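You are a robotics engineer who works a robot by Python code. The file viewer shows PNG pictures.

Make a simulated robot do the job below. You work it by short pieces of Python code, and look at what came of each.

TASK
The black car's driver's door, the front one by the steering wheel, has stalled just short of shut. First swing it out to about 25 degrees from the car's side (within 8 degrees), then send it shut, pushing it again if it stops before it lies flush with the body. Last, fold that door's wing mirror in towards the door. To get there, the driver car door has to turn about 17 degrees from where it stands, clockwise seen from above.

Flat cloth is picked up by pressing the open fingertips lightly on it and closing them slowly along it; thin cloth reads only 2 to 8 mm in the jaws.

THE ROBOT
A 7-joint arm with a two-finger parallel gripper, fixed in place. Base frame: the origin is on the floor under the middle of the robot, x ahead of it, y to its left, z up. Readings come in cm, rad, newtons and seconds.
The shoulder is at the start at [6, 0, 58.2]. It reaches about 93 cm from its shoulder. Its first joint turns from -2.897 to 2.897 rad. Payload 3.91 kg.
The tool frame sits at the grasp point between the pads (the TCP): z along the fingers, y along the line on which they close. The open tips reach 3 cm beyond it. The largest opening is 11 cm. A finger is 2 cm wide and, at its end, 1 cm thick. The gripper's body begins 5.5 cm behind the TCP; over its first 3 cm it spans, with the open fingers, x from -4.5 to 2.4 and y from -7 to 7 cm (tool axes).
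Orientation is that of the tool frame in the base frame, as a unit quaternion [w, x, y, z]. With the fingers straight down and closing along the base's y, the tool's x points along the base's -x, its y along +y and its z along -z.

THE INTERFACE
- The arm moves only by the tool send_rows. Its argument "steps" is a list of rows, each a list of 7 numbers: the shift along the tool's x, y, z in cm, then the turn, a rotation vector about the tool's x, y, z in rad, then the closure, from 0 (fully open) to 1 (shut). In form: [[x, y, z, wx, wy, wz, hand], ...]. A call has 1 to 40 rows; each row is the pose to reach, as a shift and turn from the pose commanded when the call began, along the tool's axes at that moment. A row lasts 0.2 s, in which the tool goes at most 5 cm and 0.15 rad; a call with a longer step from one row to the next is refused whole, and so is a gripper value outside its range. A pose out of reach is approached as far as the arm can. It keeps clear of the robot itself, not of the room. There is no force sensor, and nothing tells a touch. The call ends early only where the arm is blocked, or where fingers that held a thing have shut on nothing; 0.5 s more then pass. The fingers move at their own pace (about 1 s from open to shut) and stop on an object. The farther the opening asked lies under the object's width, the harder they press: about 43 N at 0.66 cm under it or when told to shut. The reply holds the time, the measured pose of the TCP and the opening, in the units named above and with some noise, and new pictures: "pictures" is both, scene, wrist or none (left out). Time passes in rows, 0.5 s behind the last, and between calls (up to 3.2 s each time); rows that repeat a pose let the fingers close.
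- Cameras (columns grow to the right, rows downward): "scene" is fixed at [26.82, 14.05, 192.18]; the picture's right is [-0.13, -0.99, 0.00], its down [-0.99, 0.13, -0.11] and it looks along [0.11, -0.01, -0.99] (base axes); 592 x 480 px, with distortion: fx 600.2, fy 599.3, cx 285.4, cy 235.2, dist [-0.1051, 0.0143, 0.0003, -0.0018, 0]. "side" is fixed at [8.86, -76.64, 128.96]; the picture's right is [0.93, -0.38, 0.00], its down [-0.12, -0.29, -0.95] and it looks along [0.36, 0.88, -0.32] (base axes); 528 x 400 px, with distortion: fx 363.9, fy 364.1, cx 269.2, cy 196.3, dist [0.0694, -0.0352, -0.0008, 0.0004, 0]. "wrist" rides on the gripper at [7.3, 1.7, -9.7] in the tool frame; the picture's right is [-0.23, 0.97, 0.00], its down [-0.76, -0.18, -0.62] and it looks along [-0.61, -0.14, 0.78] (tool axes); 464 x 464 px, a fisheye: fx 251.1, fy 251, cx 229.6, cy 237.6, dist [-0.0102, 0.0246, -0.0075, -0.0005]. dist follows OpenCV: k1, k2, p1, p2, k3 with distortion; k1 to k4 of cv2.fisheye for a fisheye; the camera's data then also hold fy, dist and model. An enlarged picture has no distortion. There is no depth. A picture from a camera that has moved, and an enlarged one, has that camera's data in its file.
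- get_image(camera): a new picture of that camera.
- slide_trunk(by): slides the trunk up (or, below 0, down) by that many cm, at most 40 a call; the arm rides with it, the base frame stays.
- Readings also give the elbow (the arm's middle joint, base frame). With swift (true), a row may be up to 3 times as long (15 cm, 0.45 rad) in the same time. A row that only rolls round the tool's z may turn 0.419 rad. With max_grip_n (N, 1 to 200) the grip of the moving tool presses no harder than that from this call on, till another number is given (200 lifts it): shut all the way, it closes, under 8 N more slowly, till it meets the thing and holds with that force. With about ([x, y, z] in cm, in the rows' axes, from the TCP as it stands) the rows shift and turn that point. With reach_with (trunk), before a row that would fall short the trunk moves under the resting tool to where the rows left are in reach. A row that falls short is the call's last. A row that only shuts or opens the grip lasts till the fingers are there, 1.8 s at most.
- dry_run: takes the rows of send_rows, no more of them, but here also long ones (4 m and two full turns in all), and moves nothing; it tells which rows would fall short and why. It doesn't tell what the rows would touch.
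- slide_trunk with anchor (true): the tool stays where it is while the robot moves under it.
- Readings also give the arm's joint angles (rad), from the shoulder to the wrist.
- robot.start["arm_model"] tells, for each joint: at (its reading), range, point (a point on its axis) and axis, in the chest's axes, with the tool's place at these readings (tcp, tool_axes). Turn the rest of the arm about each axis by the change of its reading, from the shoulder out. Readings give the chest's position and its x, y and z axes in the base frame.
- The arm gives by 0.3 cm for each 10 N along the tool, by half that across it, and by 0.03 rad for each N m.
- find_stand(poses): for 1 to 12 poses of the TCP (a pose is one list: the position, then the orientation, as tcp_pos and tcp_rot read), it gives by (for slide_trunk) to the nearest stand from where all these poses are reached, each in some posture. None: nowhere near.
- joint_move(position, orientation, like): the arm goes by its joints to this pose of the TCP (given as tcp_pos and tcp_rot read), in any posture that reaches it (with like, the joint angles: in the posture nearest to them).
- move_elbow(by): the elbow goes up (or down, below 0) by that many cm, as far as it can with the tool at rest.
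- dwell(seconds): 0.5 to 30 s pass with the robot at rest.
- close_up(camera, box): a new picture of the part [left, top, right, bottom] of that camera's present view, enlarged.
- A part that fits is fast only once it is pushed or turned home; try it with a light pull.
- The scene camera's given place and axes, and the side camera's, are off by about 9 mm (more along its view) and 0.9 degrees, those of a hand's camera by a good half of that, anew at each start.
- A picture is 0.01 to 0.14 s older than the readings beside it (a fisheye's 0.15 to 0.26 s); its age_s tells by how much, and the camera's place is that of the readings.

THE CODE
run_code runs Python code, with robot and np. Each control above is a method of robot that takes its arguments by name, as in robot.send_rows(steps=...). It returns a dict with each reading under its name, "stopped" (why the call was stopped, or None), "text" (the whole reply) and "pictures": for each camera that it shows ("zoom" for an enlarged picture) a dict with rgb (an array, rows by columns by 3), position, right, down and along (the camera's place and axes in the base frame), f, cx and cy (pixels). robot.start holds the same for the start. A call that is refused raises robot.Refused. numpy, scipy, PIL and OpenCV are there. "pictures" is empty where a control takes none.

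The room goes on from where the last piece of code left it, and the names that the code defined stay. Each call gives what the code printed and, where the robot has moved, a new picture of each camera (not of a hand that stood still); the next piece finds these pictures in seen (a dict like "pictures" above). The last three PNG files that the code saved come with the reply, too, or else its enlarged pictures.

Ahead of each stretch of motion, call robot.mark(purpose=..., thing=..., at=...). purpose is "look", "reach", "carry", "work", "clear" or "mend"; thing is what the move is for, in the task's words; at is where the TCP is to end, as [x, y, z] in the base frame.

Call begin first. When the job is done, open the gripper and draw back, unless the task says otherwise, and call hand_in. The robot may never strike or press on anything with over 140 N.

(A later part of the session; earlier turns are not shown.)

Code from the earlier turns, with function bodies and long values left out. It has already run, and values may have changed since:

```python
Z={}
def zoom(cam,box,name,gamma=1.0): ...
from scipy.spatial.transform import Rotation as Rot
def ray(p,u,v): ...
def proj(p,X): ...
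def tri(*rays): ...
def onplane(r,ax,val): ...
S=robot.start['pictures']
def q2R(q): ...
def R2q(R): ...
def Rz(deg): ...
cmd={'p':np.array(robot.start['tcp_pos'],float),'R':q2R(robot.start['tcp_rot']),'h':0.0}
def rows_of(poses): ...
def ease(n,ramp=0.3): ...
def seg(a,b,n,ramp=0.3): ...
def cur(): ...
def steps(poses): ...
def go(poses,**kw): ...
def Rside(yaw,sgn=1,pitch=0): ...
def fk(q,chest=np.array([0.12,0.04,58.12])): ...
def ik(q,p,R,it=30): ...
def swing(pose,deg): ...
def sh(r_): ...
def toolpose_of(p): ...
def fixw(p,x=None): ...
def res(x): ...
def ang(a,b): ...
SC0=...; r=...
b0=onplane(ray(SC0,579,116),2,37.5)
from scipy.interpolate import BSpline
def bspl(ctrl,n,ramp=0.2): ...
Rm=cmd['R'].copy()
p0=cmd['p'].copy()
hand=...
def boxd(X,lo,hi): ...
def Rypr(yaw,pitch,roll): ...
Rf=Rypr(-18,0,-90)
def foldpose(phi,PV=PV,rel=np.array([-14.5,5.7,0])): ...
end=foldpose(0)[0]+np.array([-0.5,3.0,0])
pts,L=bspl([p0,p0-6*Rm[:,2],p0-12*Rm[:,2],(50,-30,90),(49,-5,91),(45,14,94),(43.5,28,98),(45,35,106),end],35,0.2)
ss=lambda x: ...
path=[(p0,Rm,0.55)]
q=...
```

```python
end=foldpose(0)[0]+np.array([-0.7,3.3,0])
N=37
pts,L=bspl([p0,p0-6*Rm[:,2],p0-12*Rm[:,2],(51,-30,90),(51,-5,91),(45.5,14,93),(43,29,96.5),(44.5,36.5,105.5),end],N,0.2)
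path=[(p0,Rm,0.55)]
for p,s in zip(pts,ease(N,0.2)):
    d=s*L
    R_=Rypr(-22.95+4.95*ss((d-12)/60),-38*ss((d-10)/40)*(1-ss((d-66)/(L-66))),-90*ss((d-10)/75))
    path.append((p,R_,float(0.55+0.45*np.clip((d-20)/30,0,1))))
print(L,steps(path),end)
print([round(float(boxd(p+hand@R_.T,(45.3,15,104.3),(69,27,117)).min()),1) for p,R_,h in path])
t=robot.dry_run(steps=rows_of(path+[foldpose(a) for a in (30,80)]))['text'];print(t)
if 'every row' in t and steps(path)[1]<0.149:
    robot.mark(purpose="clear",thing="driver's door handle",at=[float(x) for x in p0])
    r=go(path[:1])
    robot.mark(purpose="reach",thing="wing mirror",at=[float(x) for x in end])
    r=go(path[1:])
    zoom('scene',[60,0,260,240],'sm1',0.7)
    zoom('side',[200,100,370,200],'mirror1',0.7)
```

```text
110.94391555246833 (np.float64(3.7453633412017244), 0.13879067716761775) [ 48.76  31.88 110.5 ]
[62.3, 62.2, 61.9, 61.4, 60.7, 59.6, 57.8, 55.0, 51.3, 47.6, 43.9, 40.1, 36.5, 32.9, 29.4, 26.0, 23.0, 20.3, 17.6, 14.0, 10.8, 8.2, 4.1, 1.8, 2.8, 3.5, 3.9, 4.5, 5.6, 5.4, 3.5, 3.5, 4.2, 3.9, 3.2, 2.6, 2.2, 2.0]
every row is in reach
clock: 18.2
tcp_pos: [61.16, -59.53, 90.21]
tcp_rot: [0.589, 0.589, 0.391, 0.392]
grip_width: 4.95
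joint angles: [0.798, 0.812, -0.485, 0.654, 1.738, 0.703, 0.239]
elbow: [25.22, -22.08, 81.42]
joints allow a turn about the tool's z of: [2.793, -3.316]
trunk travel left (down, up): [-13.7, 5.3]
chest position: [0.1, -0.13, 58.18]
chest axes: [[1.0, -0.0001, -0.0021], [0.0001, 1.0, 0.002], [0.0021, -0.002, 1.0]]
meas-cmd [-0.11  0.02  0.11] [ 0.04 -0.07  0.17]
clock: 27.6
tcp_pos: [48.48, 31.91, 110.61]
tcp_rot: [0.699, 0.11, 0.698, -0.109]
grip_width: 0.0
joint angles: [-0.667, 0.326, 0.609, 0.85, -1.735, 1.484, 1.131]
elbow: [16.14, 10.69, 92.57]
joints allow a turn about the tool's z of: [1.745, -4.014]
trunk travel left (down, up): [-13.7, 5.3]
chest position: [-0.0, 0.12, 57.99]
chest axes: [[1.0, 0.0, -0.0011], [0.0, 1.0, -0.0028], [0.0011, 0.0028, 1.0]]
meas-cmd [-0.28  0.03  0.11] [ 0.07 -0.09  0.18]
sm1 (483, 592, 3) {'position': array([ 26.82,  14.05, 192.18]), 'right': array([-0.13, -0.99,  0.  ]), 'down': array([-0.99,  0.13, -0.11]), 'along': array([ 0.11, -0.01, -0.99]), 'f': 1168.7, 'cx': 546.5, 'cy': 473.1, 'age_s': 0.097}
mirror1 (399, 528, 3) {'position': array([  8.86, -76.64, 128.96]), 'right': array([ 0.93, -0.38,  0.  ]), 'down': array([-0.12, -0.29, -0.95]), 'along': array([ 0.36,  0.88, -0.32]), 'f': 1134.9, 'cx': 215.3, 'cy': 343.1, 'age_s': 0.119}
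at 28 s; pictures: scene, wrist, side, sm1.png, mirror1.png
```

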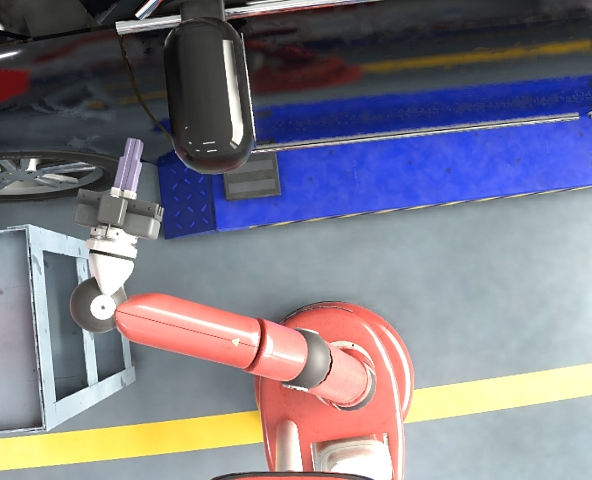

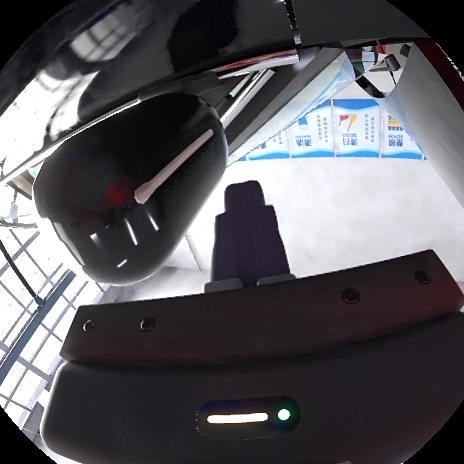

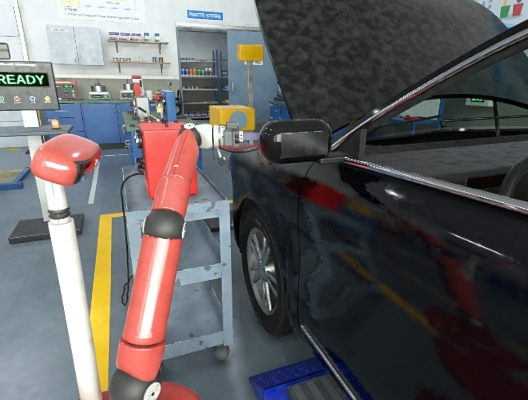

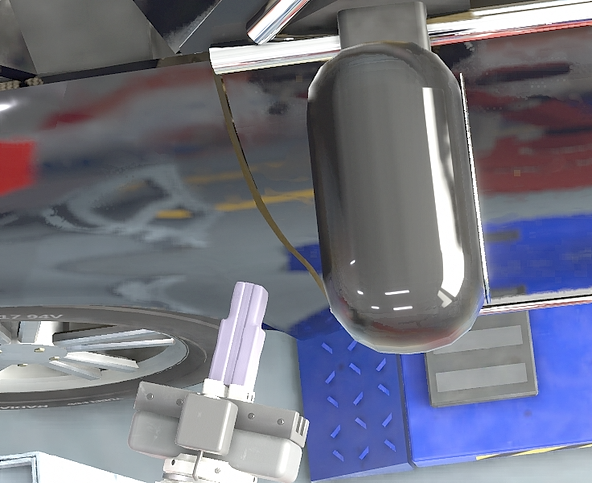

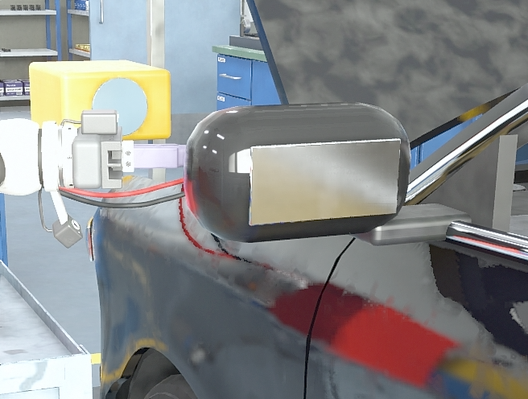

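```python
P=np.array(r['tcp_pos']);R=q2R(r['tcp_rot'])
tip=P+R@np.array([-1,0,3]);so=tip-onplane(ray(Z['sm1'],251,284),2,tip[2]);print('scene offset',so)
PV=np.array([66,21,110.4])+so
rel=np.array([-13.8,5.7,0])
ctrl=[cmd['p'],foldpose(0,PV,rel)[0]+np.array([0.2,1,0])]+[foldpose(a,PV,rel)[0] for a in (5,15,25,35,43,50)]
pts,L=bspl(ctrl,15,0.25);path=[(p,Rf,1.0) for p in pts];print(L,steps(path),pts[-1])
robot.mark(purpose="work",thing="wing mirror",at=[float(x) for x in pts[-1]])
r=go(path)
zoom('scene',[130,0,330,200],'sm2',0.7)
zoom('side',[240,100,370,200],'mirror2',0.7)
```

```text
scene offset [-0.08 -0.88  0.  ]
17.204586804272463 (np.float64(1.526940369368741), 0.0) [ 50.14  15.09 110.4 ]
clock: 31.0
tcp_pos: [49.42, 15.25, 110.45]
tcp_rot: [0.698, 0.109, 0.7, -0.107]
grip_width: 0.0
joint angles: [-0.272, -0.098, 0.391, 1.33, -1.311, 1.018, 1.18]
elbow: [5.69, 1.35, 95.88]
joints allow a turn about the tool's z of: [1.745, -4.189]
trunk travel left (down, up): [-13.7, 5.3]
chest position: [-0.1, 0.11, 58.1]
chest axes: [[1.0, 0.0, 0.0005], [0.0, 1.0, -0.0031], [-0.0005, 0.0031, 1.0]]
meas-cmd [-0.72  0.16  0.05] [0.19 0.13 0.43]
sm2 (483, 592, 3) {'position': array([ 26.82,  14.05, 192.18]), 'right': array([-0.13, -0.99,  0.  ]), 'down': array([-0.99,  0.13, -0.11]), 'along': array([ 0.11, -0.01, -0.99]), 'f': 1407.9, 'cx': 428.7, 'cy': 565.4, 'age_s': 0.099}
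mirror2 (399, 528, 3) {'position': array([  8.86, -76.64, 128.96]), 'right': array([ 0.93, -0.38,  0.  ]), 'down': array([-0.12, -0.29, -0.95]), 'along': array([ 0.36,  0.88, -0.32]), 'f': 1462.2, 'cx': 121.0, 'cy': 384.4, 'age_s': 0.088}
at 31 s; pictures: scene, wrist, side, sm2.png, mirror2.png
```

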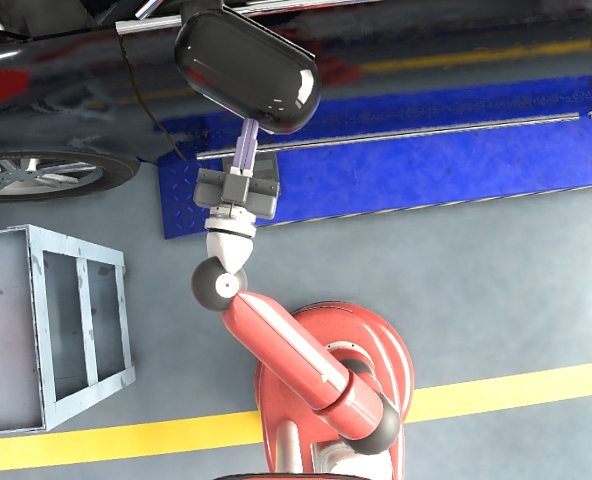

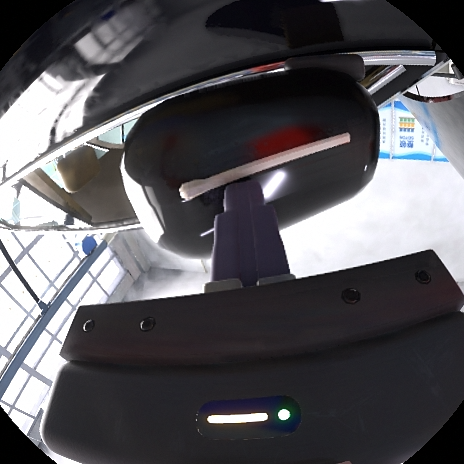

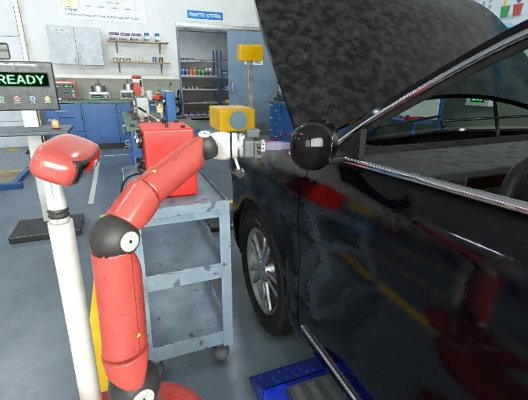

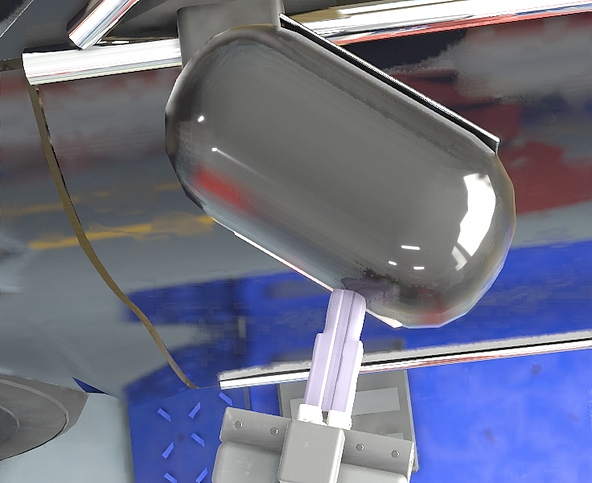

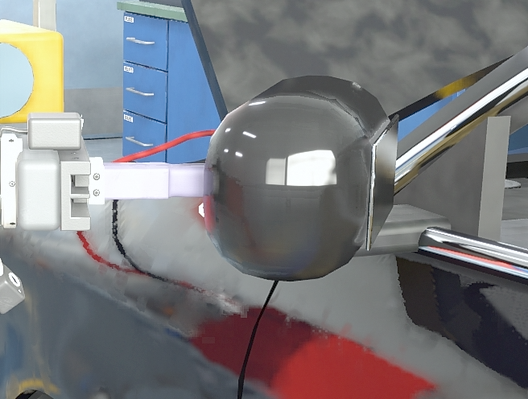

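```python
gi0=onplane(ray(Z['sm0'],495,88),2,113.5);go0=onplane(ray(Z['sm0'],527,360),2,113.5)
def mang(name,a,b):
    gi=onplane(ray(Z[name],*a),2,113.5);go_=onplane(ray(Z[name],*b),2,113.5)
    d=(ang(gi0,go0)-ang(gi,go_));M=Rz(d)[:2,:2]
    pv=[np.linalg.solve(np.eye(2)-M,q[:2]-M@p[:2])+so[:2] for p,q in ((gi0,gi),(go0,go_))]
    print('mirror angle',d,'pivot',pv);return d,np.mean(pv,axis=0)
phi,pv=mang('sm2',(282,15),(499,140))
PV=np.r_[pv,110.4]
P=np.array(r['tcp_pos']);R=q2R(r['tcp_rot'])
rel=Rz(-phi)@(P+R@np.array([0,-1,3.])-PV);print(rel)
print([ (a,foldpose(a,PV,rel)[0]) for a in (55,60,65,70,75,80,85,90)])
```

```text
mirror angle 52.141447097906386 pivot [array([63.98, 20.  ]), array([63.15, 21.74])]
[-13.01   4.56   0.04]
[(55, array([ 49.82,  14.7 , 110.44])), (60, array([ 50.57,  13.76, 110.44])), (65, array([ 51.39,  12.88, 110.44])), (70, array([ 52.29,  12.08, 110.44])), (75, array([ 53.25,  11.36, 110.44])), (80, array([ 54.27,  10.72, 110.44])), (85, array([ 55.35,  10.18, 110.44])), (90, array([ 56.46,   9.73, 110.44]))]
at 31 s; pictures: none, as the robot has not moved
```

```python
PV=np.array([63.8,20.3,110.4])
relc=Rz(-52)@(cmd['p']+Rf@np.array([0,-1,3.])-PV)
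robot.mark(purpose="work",thing="wing mirror",at=[float(x) for x in foldpose(76,PV,relc)[0]])
a=52
for b in (61,69,77):
    r=go([foldpose(a+(b-a)*s,PV,relc) for s in ease(3,0.3)]);a=b
    lag=(cmd['p']-np.array(r['tcp_pos']))@(Rz(b)@np.array([0,-1,0.]));print('ANGLE',b,'lag',lag)
    if lag>1.15 or r['stopped']:break
zoom('scene',[150,0,350,170],'sm3',0.7)
zoom('side',[260,100,400,200],'mirror3',0.7)
```

```text
clock: 31.8
tcp_pos: [50.28, 13.78, 110.45]
tcp_rot: [0.697, 0.11, 0.701, -0.106]
grip_width: 0.0
joint angles: [-0.251, -0.099, 0.358, 1.332, -1.286, 0.972, 1.166]
elbow: [5.49, 1.11, 95.62]
joints allow a turn about the tool's z of: [1.745, -4.189]
trunk travel left (down, up): [-13.7, 5.3]
chest position: [-0.1, 0.2, 58.14]
chest axes: [[1.0, 0.0002, 0.0015], [-0.0002, 1.0, -0.0031], [-0.0015, 0.0031, 1.0]]
meas-cmd [-1.11  0.34  0.05] [0.37 0.27 0.43]
ANGLE 61 lag 1.1323481787320382
clock: 32.9
tcp_pos: [50.31, 13.72, 110.43]
tcp_rot: [0.694, 0.104, 0.706, -0.097]
grip_width: 0.0
joint angles: [-0.241, -0.103, 0.335, 1.328, -1.232, 0.932, 1.134]
elbow: [5.24, 1.04, 95.98]
joints allow a turn about the tool's z of: [1.745, -4.014]
trunk travel left (down, up): [-13.7, 5.3]
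chest position: [-0.4, 0.33, 58.14]
chest axes: [[1.0, 0.0016, 0.0066], [-0.0015, 1.0, -0.007], [-0.0066, 0.007, 1.0]]
meas-cmd [-2.39  1.57  0.03] [0.71 0.87 1.66]
ANGLE 69 lag 2.79185329286557
sm3 (483, 592, 3) {'position': array([ 26.82,  14.05, 192.18]), 'right': array([-0.13, -0.99,  0.  ]), 'down': array([-0.99,  0.13, -0.11]), 'along': array([ 0.11, -0.01, -0.99]), 'f': 1652.0, 'cx': 395.1, 'cy': 662.4, 'age_s': 0.102}
mirror3 (399, 528, 3) {'position': array([  8.86, -76.64, 128.96]), 'right': array([ 0.93, -0.38,  0.  ]), 'down': array([-0.12, -0.29, -0.95]), 'along': array([ 0.36,  0.88, -0.32]), 'f': 1383.0, 'cx': 34.9, 'cy': 374.5, 'age_s': 0.091}
at 33 s; pictures: scene, wrist, side, sm3.png, mirror3.png
```

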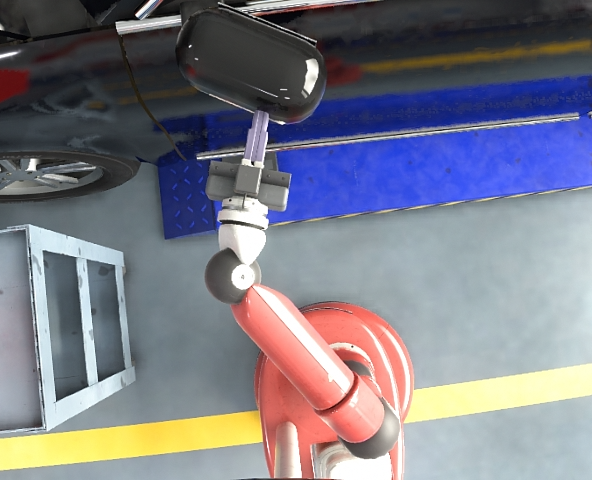

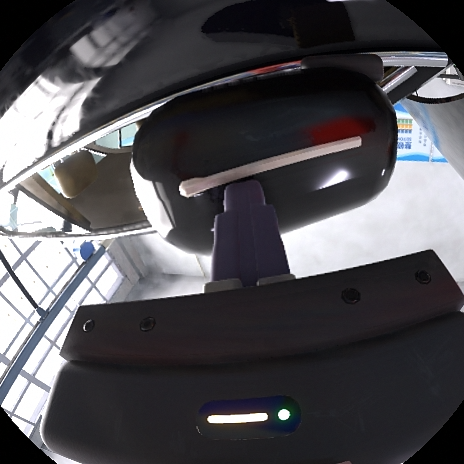

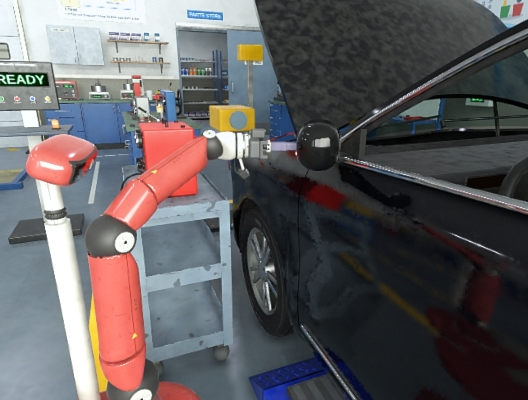

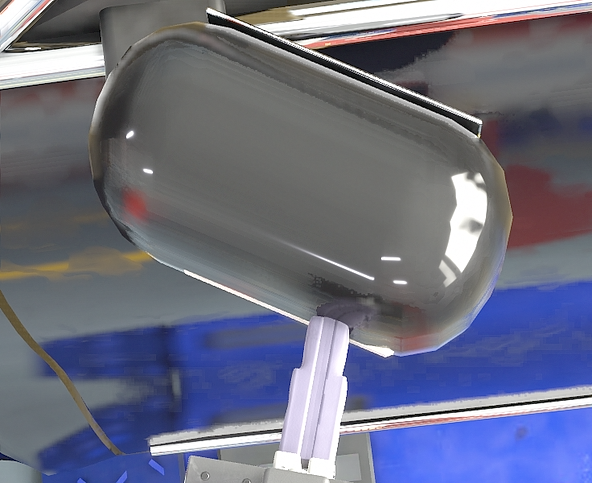

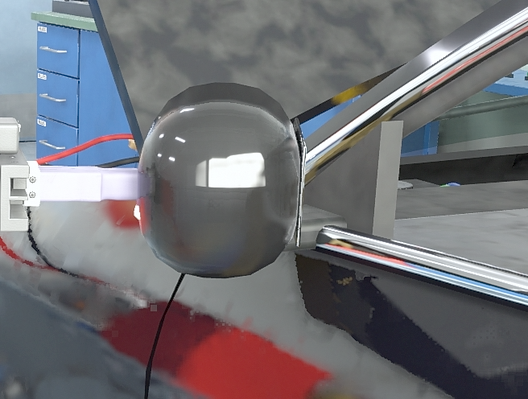

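```python
mang('sm3',(208,10),(481,122))
e=np.array([39.5,18.5,110.4])
path=seg(cur(),(e,Rf,1.0),10,0.3)
path=[(p,R_,float(np.clip(1-(np.linalg.norm(p-cmd['p'])-5.5)/8.5,0,1))) for p,R_,h in path]
print([round(x[2],2) for x in path])
t=robot.dry_run(steps=rows_of(path))['text'];print(t)
if 'every row' in t:
    robot.mark(purpose="clear",thing="wing mirror",at=[float(x) for x in e])
    r=go(path)
    zoom('scene',[150,0,350,170],'sm4',0.7)
    zoom('scene',[492,70,592,160],'end_strip',0.7)
    print(proj(Z['end_strip'],b0))
```

```text
mirror angle 59.93155811448763 pivot [array([63.92, 20.03]), array([63.1 , 21.49])]
[1.0, 1.0, 1.0, 1.0, 0.79, 0.54, 0.29, 0.09, 0.0, 0.0]
every row is in reach
clock: 35.9
tcp_pos: [39.38, 18.41, 110.54]
tcp_rot: [0.701, 0.108, 0.697, -0.111]
grip_width: 10.99
joint angles: [-0.314, -0.237, 0.531, 1.435, -1.314, 1.206, 1.208]
elbow: [-0.07, 0.01, 95.33]
joints allow a turn about the tool's z of: [1.745, -4.189]
trunk travel left (down, up): [-13.7, 5.3]
chest position: [0.01, 0.1, 58.17]
chest axes: [[1.0, 0.0, -0.0001], [0.0, 1.0, -0.0019], [0.0001, 0.0019, 1.0]]
meas-cmd [-0.12 -0.09  0.14] [-0.29 -0.28  0.19]
sm4 (483, 592, 3) {'position': array([ 26.82,  14.05, 192.18]), 'right': array([-0.13, -0.99,  0.  ]), 'down': array([-0.99,  0.13, -0.11]), 'along': array([ 0.11, -0.01, -0.99]), 'f': 1652.0, 'cx': 395.1, 'cy': 662.4, 'age_s': 0.107}
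end_strip (483, 592, 3) {'position': array([ 26.82,  14.05, 192.18]), 'right': array([-0.13, -0.99,  0.  ]), 'down': array([-0.99,  0.13, -0.11]), 'along': array([ 0.11, -0.01, -0.99]), 'f': 3030.0, 'cx': -1040.3, 'cy': 869.1, 'age_s': 0.107}
[492.41 246.39]
at 36 s; pictures: scene, wrist, side, sm4.png, end_strip.png
```

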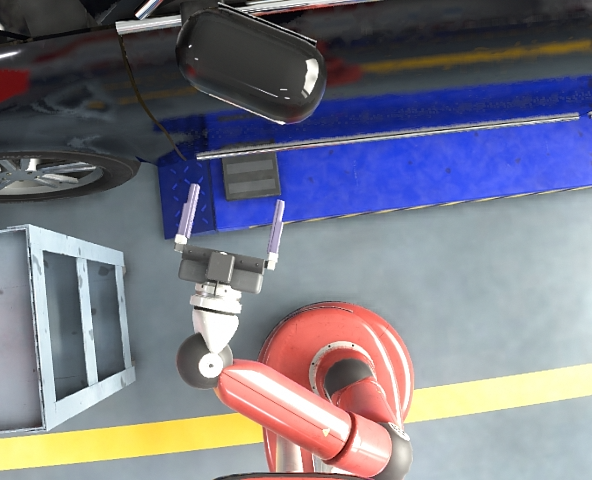

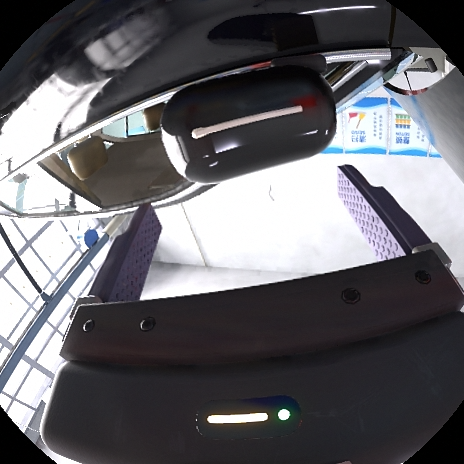

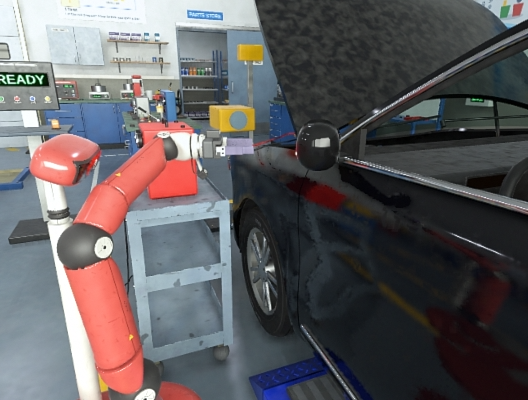

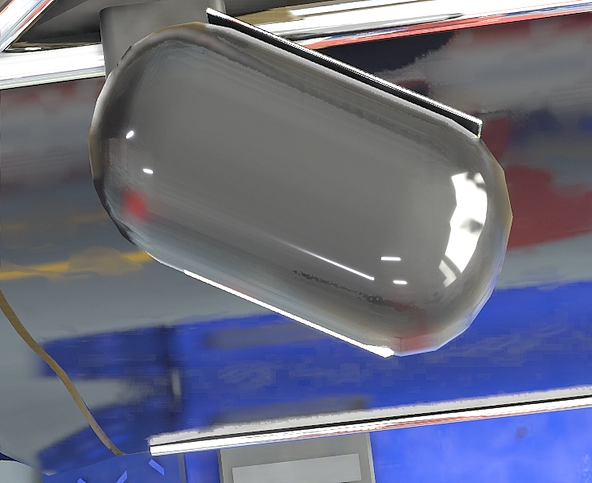

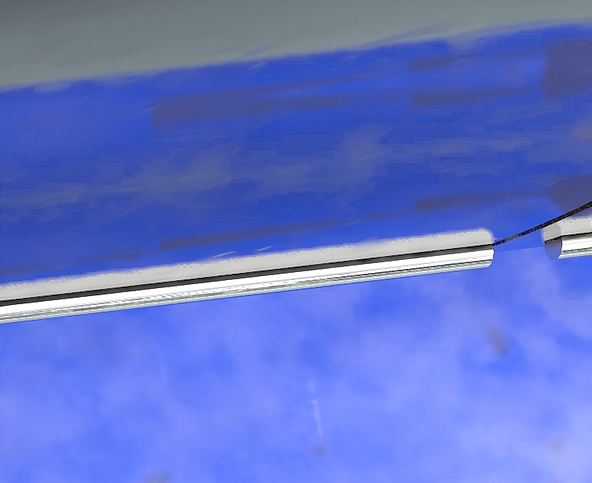

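Request:
hand_in()

```text
Handed in.
```

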